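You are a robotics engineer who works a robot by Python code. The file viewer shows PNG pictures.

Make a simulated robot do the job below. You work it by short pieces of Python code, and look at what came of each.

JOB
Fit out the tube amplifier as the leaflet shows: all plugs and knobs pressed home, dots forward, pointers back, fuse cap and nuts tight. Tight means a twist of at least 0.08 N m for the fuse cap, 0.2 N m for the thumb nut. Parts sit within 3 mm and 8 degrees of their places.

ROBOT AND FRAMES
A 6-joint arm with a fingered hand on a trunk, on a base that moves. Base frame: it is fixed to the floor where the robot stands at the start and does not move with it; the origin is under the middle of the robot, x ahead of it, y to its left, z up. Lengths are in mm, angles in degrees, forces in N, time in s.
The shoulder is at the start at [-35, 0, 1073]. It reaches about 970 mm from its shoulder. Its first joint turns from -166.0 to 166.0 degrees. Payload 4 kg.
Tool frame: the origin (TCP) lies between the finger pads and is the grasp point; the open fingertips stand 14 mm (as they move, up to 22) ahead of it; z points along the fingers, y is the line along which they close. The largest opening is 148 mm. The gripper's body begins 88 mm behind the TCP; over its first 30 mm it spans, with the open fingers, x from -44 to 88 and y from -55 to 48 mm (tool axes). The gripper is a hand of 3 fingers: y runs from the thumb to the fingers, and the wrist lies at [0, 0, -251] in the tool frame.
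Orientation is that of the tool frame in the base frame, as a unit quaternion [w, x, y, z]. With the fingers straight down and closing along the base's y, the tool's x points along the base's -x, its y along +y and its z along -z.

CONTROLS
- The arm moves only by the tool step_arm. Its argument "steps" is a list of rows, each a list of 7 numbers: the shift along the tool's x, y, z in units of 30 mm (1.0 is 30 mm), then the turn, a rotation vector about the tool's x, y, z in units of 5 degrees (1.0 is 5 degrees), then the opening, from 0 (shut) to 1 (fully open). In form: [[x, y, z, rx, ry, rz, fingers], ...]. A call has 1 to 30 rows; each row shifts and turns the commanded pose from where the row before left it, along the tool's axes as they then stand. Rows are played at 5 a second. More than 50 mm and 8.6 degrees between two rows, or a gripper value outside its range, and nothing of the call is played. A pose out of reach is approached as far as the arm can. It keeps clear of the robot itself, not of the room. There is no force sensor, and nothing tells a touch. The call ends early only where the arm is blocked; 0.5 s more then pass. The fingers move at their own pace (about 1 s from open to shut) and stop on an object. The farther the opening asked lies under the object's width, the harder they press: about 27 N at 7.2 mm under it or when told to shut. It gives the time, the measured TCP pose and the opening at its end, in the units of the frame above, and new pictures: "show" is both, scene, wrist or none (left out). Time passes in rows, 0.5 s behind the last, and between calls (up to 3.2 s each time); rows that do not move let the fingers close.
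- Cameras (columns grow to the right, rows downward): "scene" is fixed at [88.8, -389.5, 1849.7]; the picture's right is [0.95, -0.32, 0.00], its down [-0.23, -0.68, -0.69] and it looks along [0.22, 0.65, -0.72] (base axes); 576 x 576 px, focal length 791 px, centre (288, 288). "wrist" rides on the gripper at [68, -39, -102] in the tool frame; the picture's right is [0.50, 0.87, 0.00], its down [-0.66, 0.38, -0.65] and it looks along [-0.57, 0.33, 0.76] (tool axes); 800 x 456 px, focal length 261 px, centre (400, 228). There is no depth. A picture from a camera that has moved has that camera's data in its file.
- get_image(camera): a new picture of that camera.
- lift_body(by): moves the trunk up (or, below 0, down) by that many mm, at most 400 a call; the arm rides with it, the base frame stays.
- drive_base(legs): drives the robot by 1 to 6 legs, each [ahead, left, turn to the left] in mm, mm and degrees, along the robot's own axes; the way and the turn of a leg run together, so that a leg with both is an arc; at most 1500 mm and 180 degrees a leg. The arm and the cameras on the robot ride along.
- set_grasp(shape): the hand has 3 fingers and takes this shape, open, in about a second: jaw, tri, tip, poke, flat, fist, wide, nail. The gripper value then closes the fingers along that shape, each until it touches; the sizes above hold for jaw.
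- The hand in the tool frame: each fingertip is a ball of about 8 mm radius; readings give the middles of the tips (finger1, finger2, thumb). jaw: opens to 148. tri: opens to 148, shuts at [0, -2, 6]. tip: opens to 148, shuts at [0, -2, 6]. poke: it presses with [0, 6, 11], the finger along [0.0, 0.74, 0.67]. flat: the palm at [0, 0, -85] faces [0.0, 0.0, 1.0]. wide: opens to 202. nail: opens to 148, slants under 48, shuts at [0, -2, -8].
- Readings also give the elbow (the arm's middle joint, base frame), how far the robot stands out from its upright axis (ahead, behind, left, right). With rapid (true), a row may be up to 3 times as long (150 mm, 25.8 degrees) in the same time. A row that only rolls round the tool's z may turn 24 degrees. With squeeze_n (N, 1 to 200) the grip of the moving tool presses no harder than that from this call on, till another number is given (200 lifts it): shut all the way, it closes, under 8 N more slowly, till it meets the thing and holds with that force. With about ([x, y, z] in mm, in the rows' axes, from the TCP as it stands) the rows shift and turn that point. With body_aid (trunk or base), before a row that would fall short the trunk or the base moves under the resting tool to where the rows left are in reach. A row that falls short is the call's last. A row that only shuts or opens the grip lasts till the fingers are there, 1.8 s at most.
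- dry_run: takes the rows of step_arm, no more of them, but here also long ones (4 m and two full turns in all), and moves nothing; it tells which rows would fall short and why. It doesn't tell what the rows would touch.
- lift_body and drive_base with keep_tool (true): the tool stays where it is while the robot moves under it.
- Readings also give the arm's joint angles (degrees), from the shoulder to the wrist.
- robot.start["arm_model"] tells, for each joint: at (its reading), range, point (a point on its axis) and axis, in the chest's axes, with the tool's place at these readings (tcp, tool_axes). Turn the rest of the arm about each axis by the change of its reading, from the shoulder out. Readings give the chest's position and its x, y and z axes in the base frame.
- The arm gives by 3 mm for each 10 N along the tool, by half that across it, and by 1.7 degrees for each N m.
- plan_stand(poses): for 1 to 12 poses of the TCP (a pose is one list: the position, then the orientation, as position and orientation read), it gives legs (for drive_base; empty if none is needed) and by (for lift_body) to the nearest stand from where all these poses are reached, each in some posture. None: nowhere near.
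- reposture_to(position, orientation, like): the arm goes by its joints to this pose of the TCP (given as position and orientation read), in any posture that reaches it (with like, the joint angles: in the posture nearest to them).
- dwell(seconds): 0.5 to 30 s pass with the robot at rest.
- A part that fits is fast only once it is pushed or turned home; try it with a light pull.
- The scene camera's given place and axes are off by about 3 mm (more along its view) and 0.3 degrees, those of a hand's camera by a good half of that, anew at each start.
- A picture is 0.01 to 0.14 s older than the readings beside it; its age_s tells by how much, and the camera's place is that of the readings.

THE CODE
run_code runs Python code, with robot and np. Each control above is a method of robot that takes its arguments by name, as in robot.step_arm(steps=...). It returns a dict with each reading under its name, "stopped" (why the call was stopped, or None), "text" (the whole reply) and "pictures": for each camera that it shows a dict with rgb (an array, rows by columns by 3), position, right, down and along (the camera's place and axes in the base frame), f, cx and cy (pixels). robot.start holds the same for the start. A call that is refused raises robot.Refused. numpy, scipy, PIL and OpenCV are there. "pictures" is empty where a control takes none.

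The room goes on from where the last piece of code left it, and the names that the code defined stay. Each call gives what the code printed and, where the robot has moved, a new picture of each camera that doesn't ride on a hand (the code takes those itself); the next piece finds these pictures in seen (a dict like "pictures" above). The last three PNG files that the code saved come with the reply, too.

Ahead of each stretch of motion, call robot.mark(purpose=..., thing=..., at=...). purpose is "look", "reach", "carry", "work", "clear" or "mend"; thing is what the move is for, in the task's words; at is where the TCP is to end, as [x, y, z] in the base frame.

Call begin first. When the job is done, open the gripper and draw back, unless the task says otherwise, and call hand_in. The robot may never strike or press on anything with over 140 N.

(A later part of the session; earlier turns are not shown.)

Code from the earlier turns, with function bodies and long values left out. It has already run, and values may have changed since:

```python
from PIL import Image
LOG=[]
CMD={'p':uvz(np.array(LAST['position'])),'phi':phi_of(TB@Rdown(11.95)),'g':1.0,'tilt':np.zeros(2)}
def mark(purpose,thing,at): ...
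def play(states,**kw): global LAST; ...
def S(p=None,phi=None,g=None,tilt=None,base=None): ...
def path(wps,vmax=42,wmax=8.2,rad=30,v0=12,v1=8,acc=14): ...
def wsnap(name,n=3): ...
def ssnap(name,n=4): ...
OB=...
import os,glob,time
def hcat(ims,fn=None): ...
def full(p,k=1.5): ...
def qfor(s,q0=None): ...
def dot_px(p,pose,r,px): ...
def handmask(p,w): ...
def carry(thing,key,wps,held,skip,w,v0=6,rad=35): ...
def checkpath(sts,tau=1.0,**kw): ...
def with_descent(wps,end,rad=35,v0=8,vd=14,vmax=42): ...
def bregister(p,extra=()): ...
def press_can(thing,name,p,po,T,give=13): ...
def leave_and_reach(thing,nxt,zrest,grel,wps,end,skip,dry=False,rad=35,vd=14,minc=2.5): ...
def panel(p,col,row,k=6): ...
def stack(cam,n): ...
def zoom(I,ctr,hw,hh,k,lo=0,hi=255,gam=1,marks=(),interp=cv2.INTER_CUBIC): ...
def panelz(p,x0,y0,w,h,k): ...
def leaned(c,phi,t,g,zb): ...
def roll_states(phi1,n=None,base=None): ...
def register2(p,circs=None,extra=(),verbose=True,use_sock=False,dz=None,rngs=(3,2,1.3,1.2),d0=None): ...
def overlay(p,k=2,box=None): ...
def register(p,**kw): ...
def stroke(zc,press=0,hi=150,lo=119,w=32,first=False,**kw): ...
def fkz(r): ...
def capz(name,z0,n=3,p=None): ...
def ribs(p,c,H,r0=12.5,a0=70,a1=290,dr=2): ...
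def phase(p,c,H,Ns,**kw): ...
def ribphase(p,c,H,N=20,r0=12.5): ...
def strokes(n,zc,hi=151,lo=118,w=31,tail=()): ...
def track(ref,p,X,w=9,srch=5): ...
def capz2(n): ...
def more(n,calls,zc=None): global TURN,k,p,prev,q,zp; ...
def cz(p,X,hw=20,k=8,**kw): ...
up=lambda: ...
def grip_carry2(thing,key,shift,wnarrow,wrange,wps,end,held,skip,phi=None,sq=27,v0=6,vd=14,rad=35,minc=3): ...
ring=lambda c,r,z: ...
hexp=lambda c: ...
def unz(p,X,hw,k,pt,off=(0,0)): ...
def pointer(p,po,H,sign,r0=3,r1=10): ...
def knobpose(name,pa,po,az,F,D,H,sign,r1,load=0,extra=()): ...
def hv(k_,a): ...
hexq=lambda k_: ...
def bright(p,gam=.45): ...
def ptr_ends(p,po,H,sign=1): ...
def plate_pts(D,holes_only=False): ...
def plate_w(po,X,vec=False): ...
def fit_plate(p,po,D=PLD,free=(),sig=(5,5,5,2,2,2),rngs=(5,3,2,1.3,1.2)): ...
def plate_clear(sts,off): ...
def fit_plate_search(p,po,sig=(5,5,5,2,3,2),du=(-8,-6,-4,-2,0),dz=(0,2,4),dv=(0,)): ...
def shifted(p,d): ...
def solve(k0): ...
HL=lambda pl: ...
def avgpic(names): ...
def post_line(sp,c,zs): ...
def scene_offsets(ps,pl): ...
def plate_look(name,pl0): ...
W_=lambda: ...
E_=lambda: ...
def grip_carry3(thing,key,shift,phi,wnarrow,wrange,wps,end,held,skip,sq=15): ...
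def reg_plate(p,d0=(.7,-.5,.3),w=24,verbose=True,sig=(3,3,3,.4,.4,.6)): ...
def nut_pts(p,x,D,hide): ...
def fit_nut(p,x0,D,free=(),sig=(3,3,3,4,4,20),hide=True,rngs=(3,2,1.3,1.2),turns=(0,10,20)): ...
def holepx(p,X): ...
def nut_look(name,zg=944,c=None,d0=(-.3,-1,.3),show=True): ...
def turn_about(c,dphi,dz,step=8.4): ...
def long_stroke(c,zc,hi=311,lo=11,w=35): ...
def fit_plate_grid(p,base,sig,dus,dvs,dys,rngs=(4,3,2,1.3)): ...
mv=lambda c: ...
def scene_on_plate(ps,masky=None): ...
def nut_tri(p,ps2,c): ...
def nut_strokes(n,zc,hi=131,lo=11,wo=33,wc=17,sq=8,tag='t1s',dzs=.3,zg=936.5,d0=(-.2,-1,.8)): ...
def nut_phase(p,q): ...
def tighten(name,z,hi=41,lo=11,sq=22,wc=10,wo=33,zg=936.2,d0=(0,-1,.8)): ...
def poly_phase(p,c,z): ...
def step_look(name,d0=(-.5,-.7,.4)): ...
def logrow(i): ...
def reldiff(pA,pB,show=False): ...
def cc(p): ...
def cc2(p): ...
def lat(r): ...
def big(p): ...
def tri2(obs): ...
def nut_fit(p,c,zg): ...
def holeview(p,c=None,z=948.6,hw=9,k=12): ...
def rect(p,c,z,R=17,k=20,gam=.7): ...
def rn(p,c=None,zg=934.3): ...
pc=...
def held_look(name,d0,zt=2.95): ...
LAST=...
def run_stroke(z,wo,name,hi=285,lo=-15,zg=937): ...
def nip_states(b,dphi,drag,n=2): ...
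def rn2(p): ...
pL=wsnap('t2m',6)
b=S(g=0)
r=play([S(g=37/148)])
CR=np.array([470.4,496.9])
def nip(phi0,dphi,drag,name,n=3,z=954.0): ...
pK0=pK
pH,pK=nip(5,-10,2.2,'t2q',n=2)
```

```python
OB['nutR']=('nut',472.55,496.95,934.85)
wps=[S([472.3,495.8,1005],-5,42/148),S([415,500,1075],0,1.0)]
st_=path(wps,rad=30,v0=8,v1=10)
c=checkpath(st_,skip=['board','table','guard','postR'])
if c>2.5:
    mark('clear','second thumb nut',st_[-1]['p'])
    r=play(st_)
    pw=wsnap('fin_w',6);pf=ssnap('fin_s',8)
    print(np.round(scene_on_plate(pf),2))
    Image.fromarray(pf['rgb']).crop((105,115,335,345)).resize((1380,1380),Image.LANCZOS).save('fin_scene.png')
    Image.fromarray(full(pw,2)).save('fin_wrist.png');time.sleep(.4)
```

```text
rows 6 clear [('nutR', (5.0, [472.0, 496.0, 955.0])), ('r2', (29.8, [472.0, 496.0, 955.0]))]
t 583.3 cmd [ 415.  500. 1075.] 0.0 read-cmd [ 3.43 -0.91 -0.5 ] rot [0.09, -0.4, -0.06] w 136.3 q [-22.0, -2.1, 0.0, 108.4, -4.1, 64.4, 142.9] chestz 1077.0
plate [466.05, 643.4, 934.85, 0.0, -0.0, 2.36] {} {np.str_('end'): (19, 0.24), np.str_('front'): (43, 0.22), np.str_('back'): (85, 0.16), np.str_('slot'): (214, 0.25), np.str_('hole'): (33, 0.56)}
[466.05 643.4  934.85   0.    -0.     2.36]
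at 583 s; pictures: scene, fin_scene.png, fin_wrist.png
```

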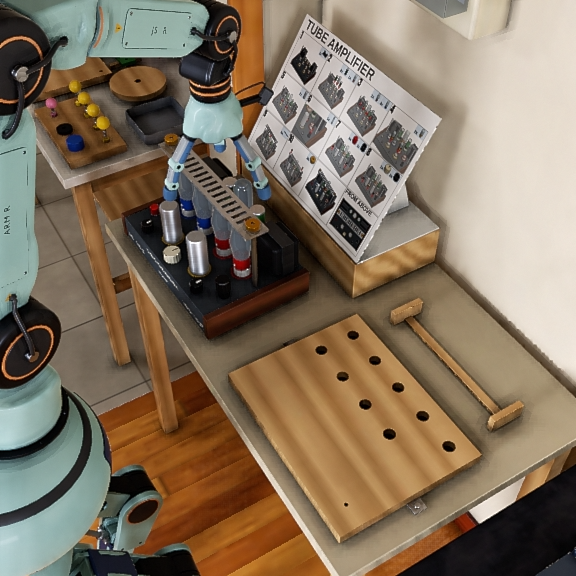

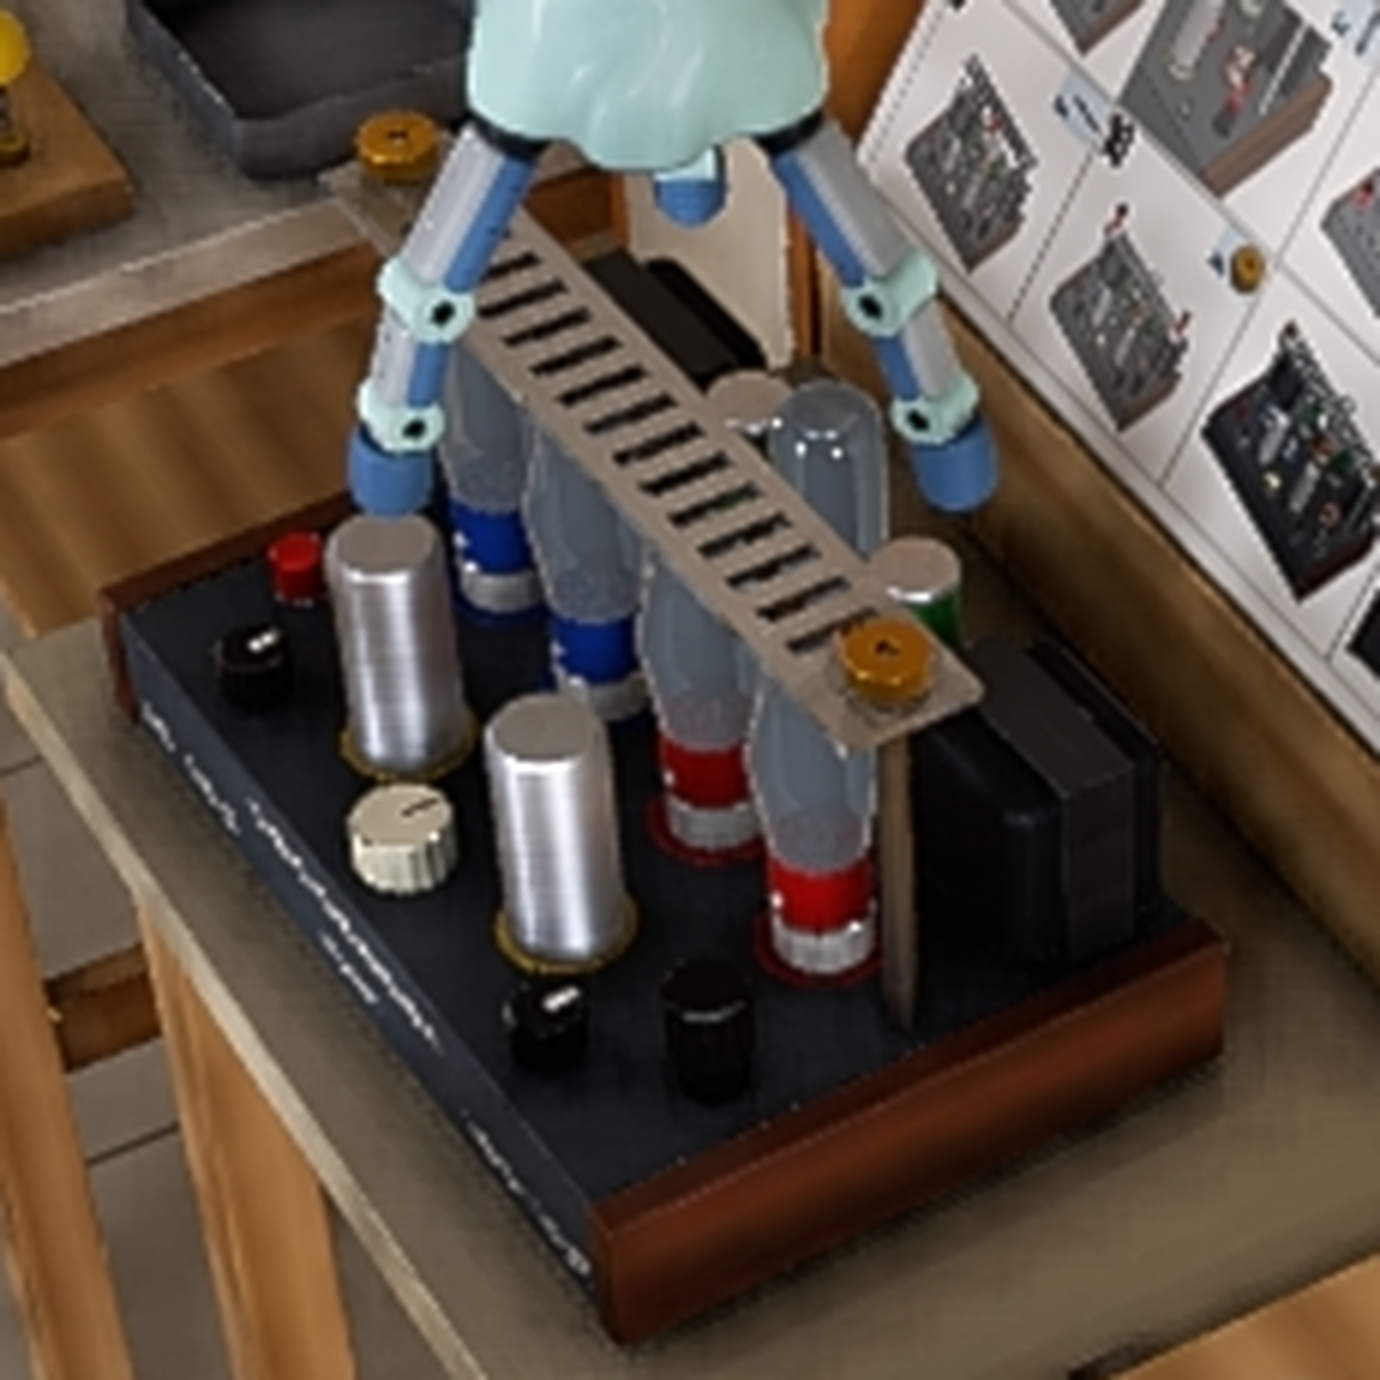

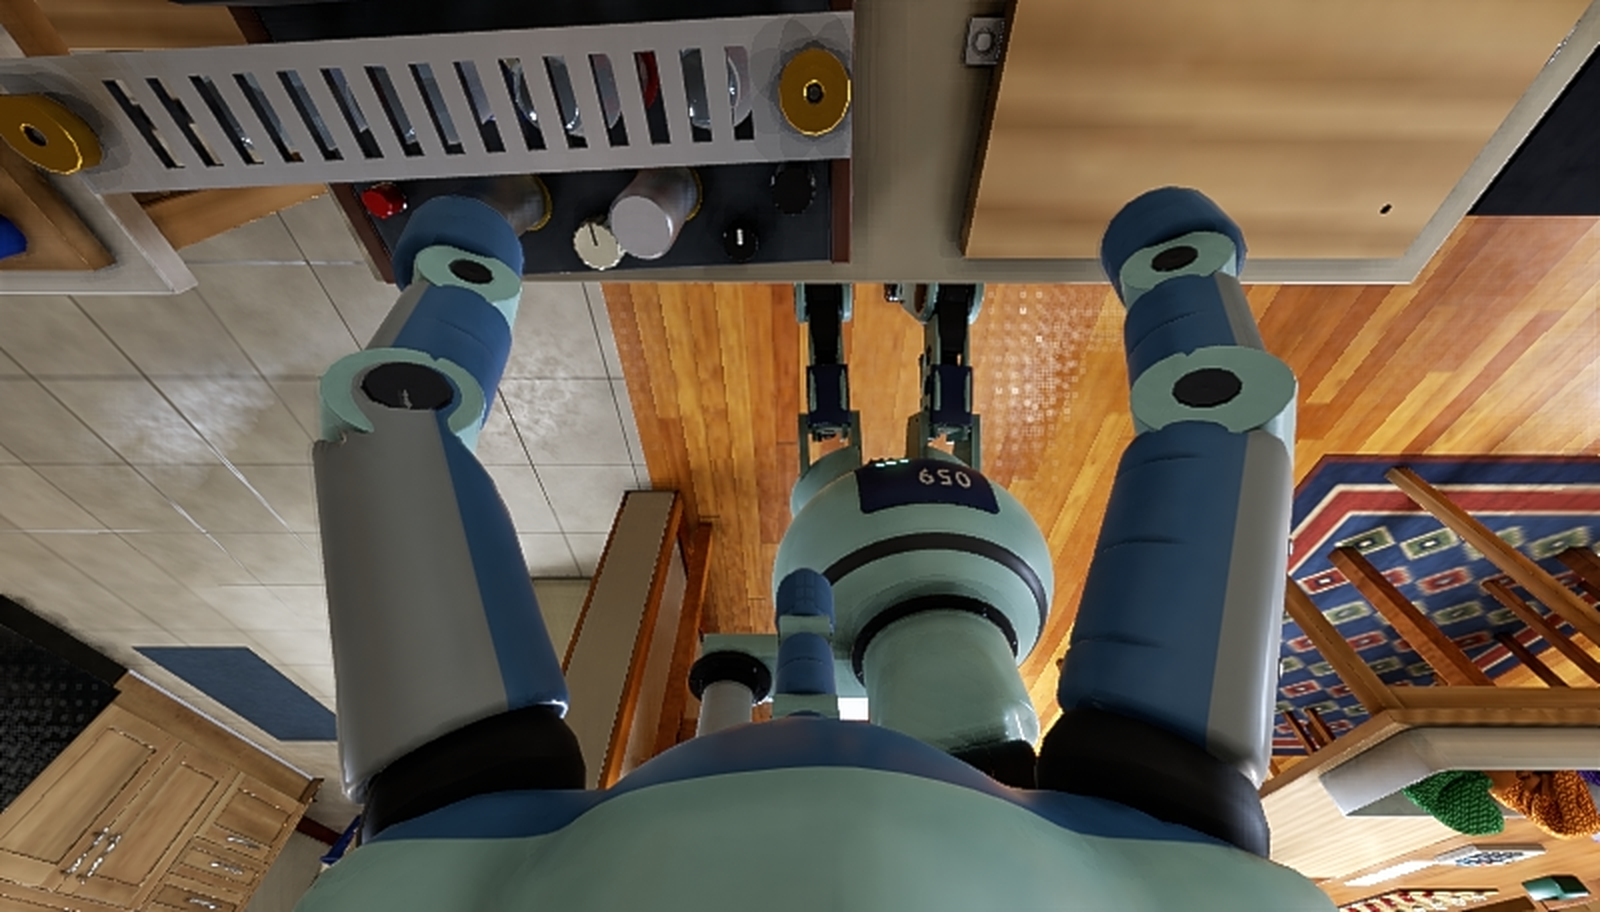

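```python
a=Image.fromarray(pc['rgb']).crop((300,225,520,370)).rotate(180).resize((1100,725),Image.LANCZOS)
b=Image.fromarray(pc['rgb']).crop((360,0,800,230)).rotate(180).resize((1320,690),Image.LANCZOS)
a.save('leaf_end.png');b.save('amp_front.png')
Image.fromarray(pf['rgb']).crop((240,10,450,270)).resize((1050,1300),Image.LANCZOS).save('leaf_scene.png');time.sleep(.4)
print(robot.get_image(camera='scene').get('width'),LAST['width'])
```

```text
None 136.3
at 583 s; pictures: leaf_end.png, amp_front.png, leaf_scene.png
```

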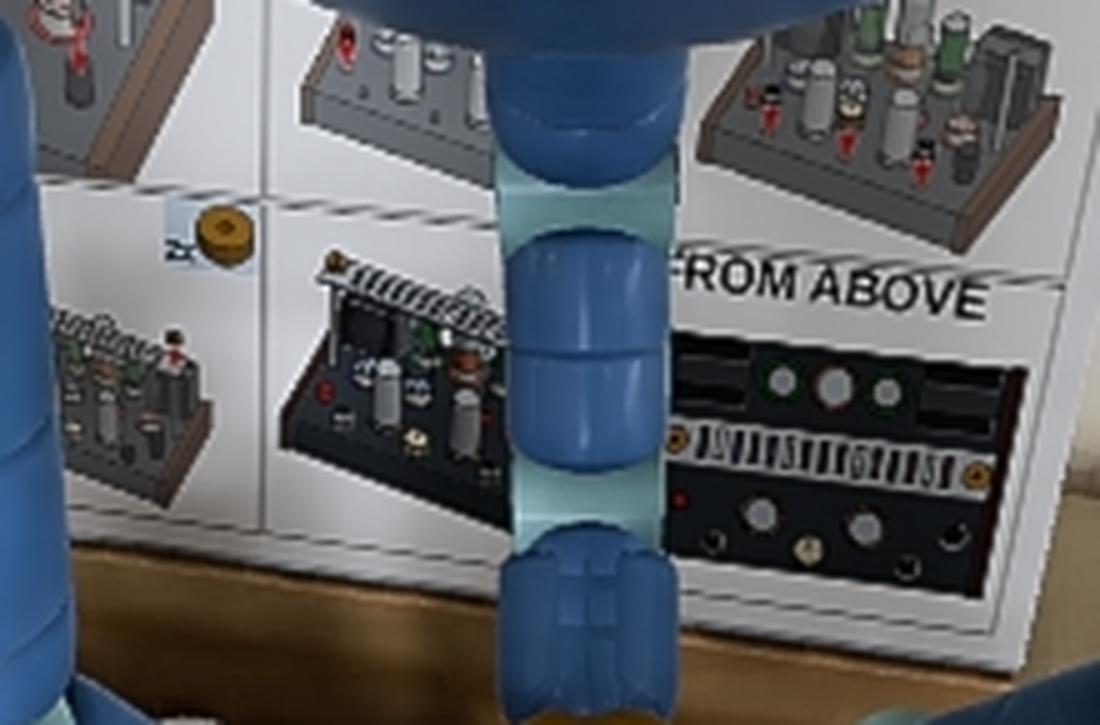

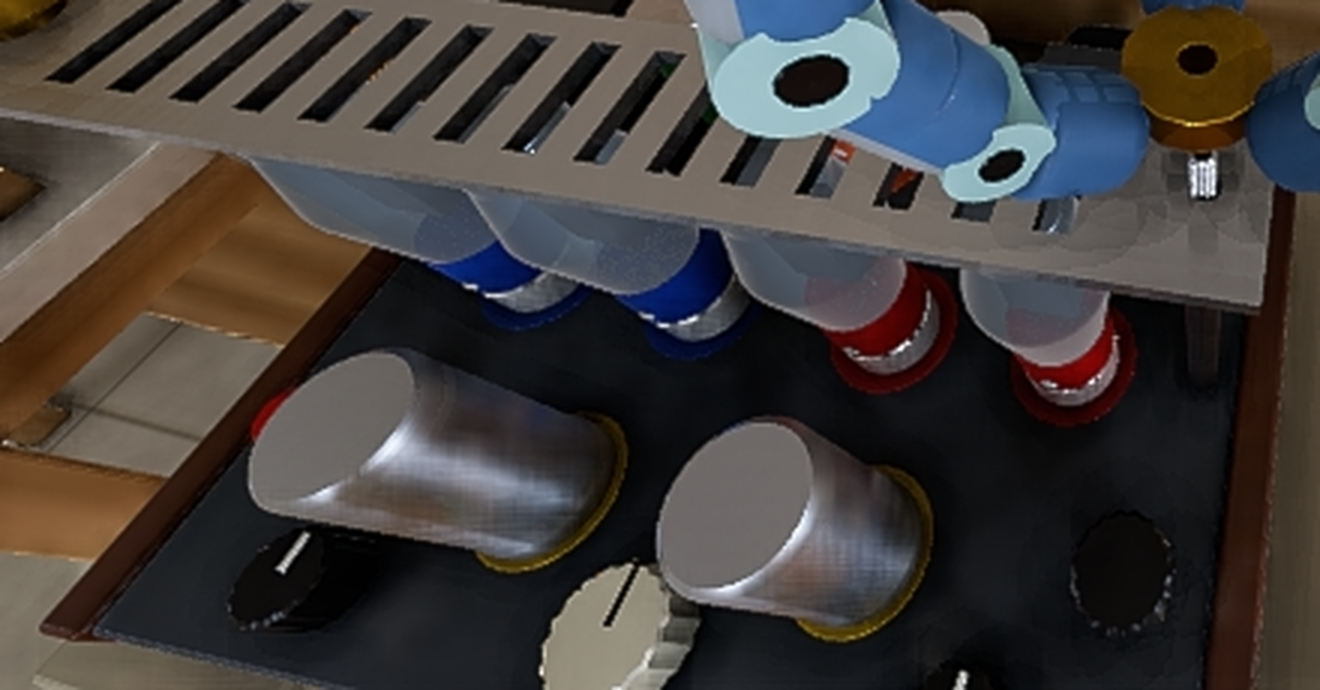

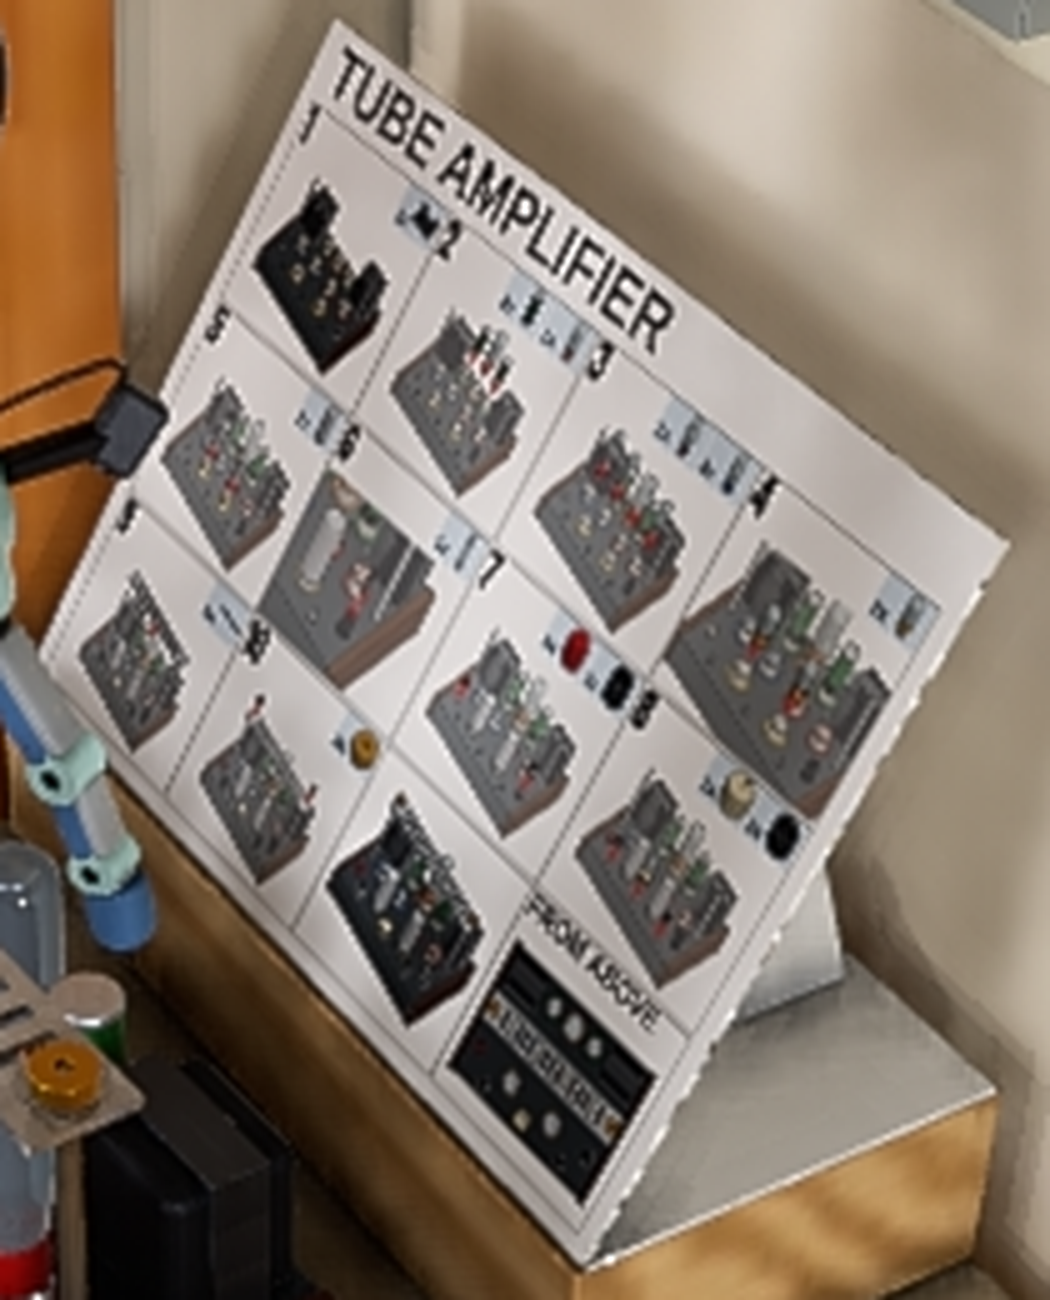

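Request:
hand_in()

```text
Handed in.
```

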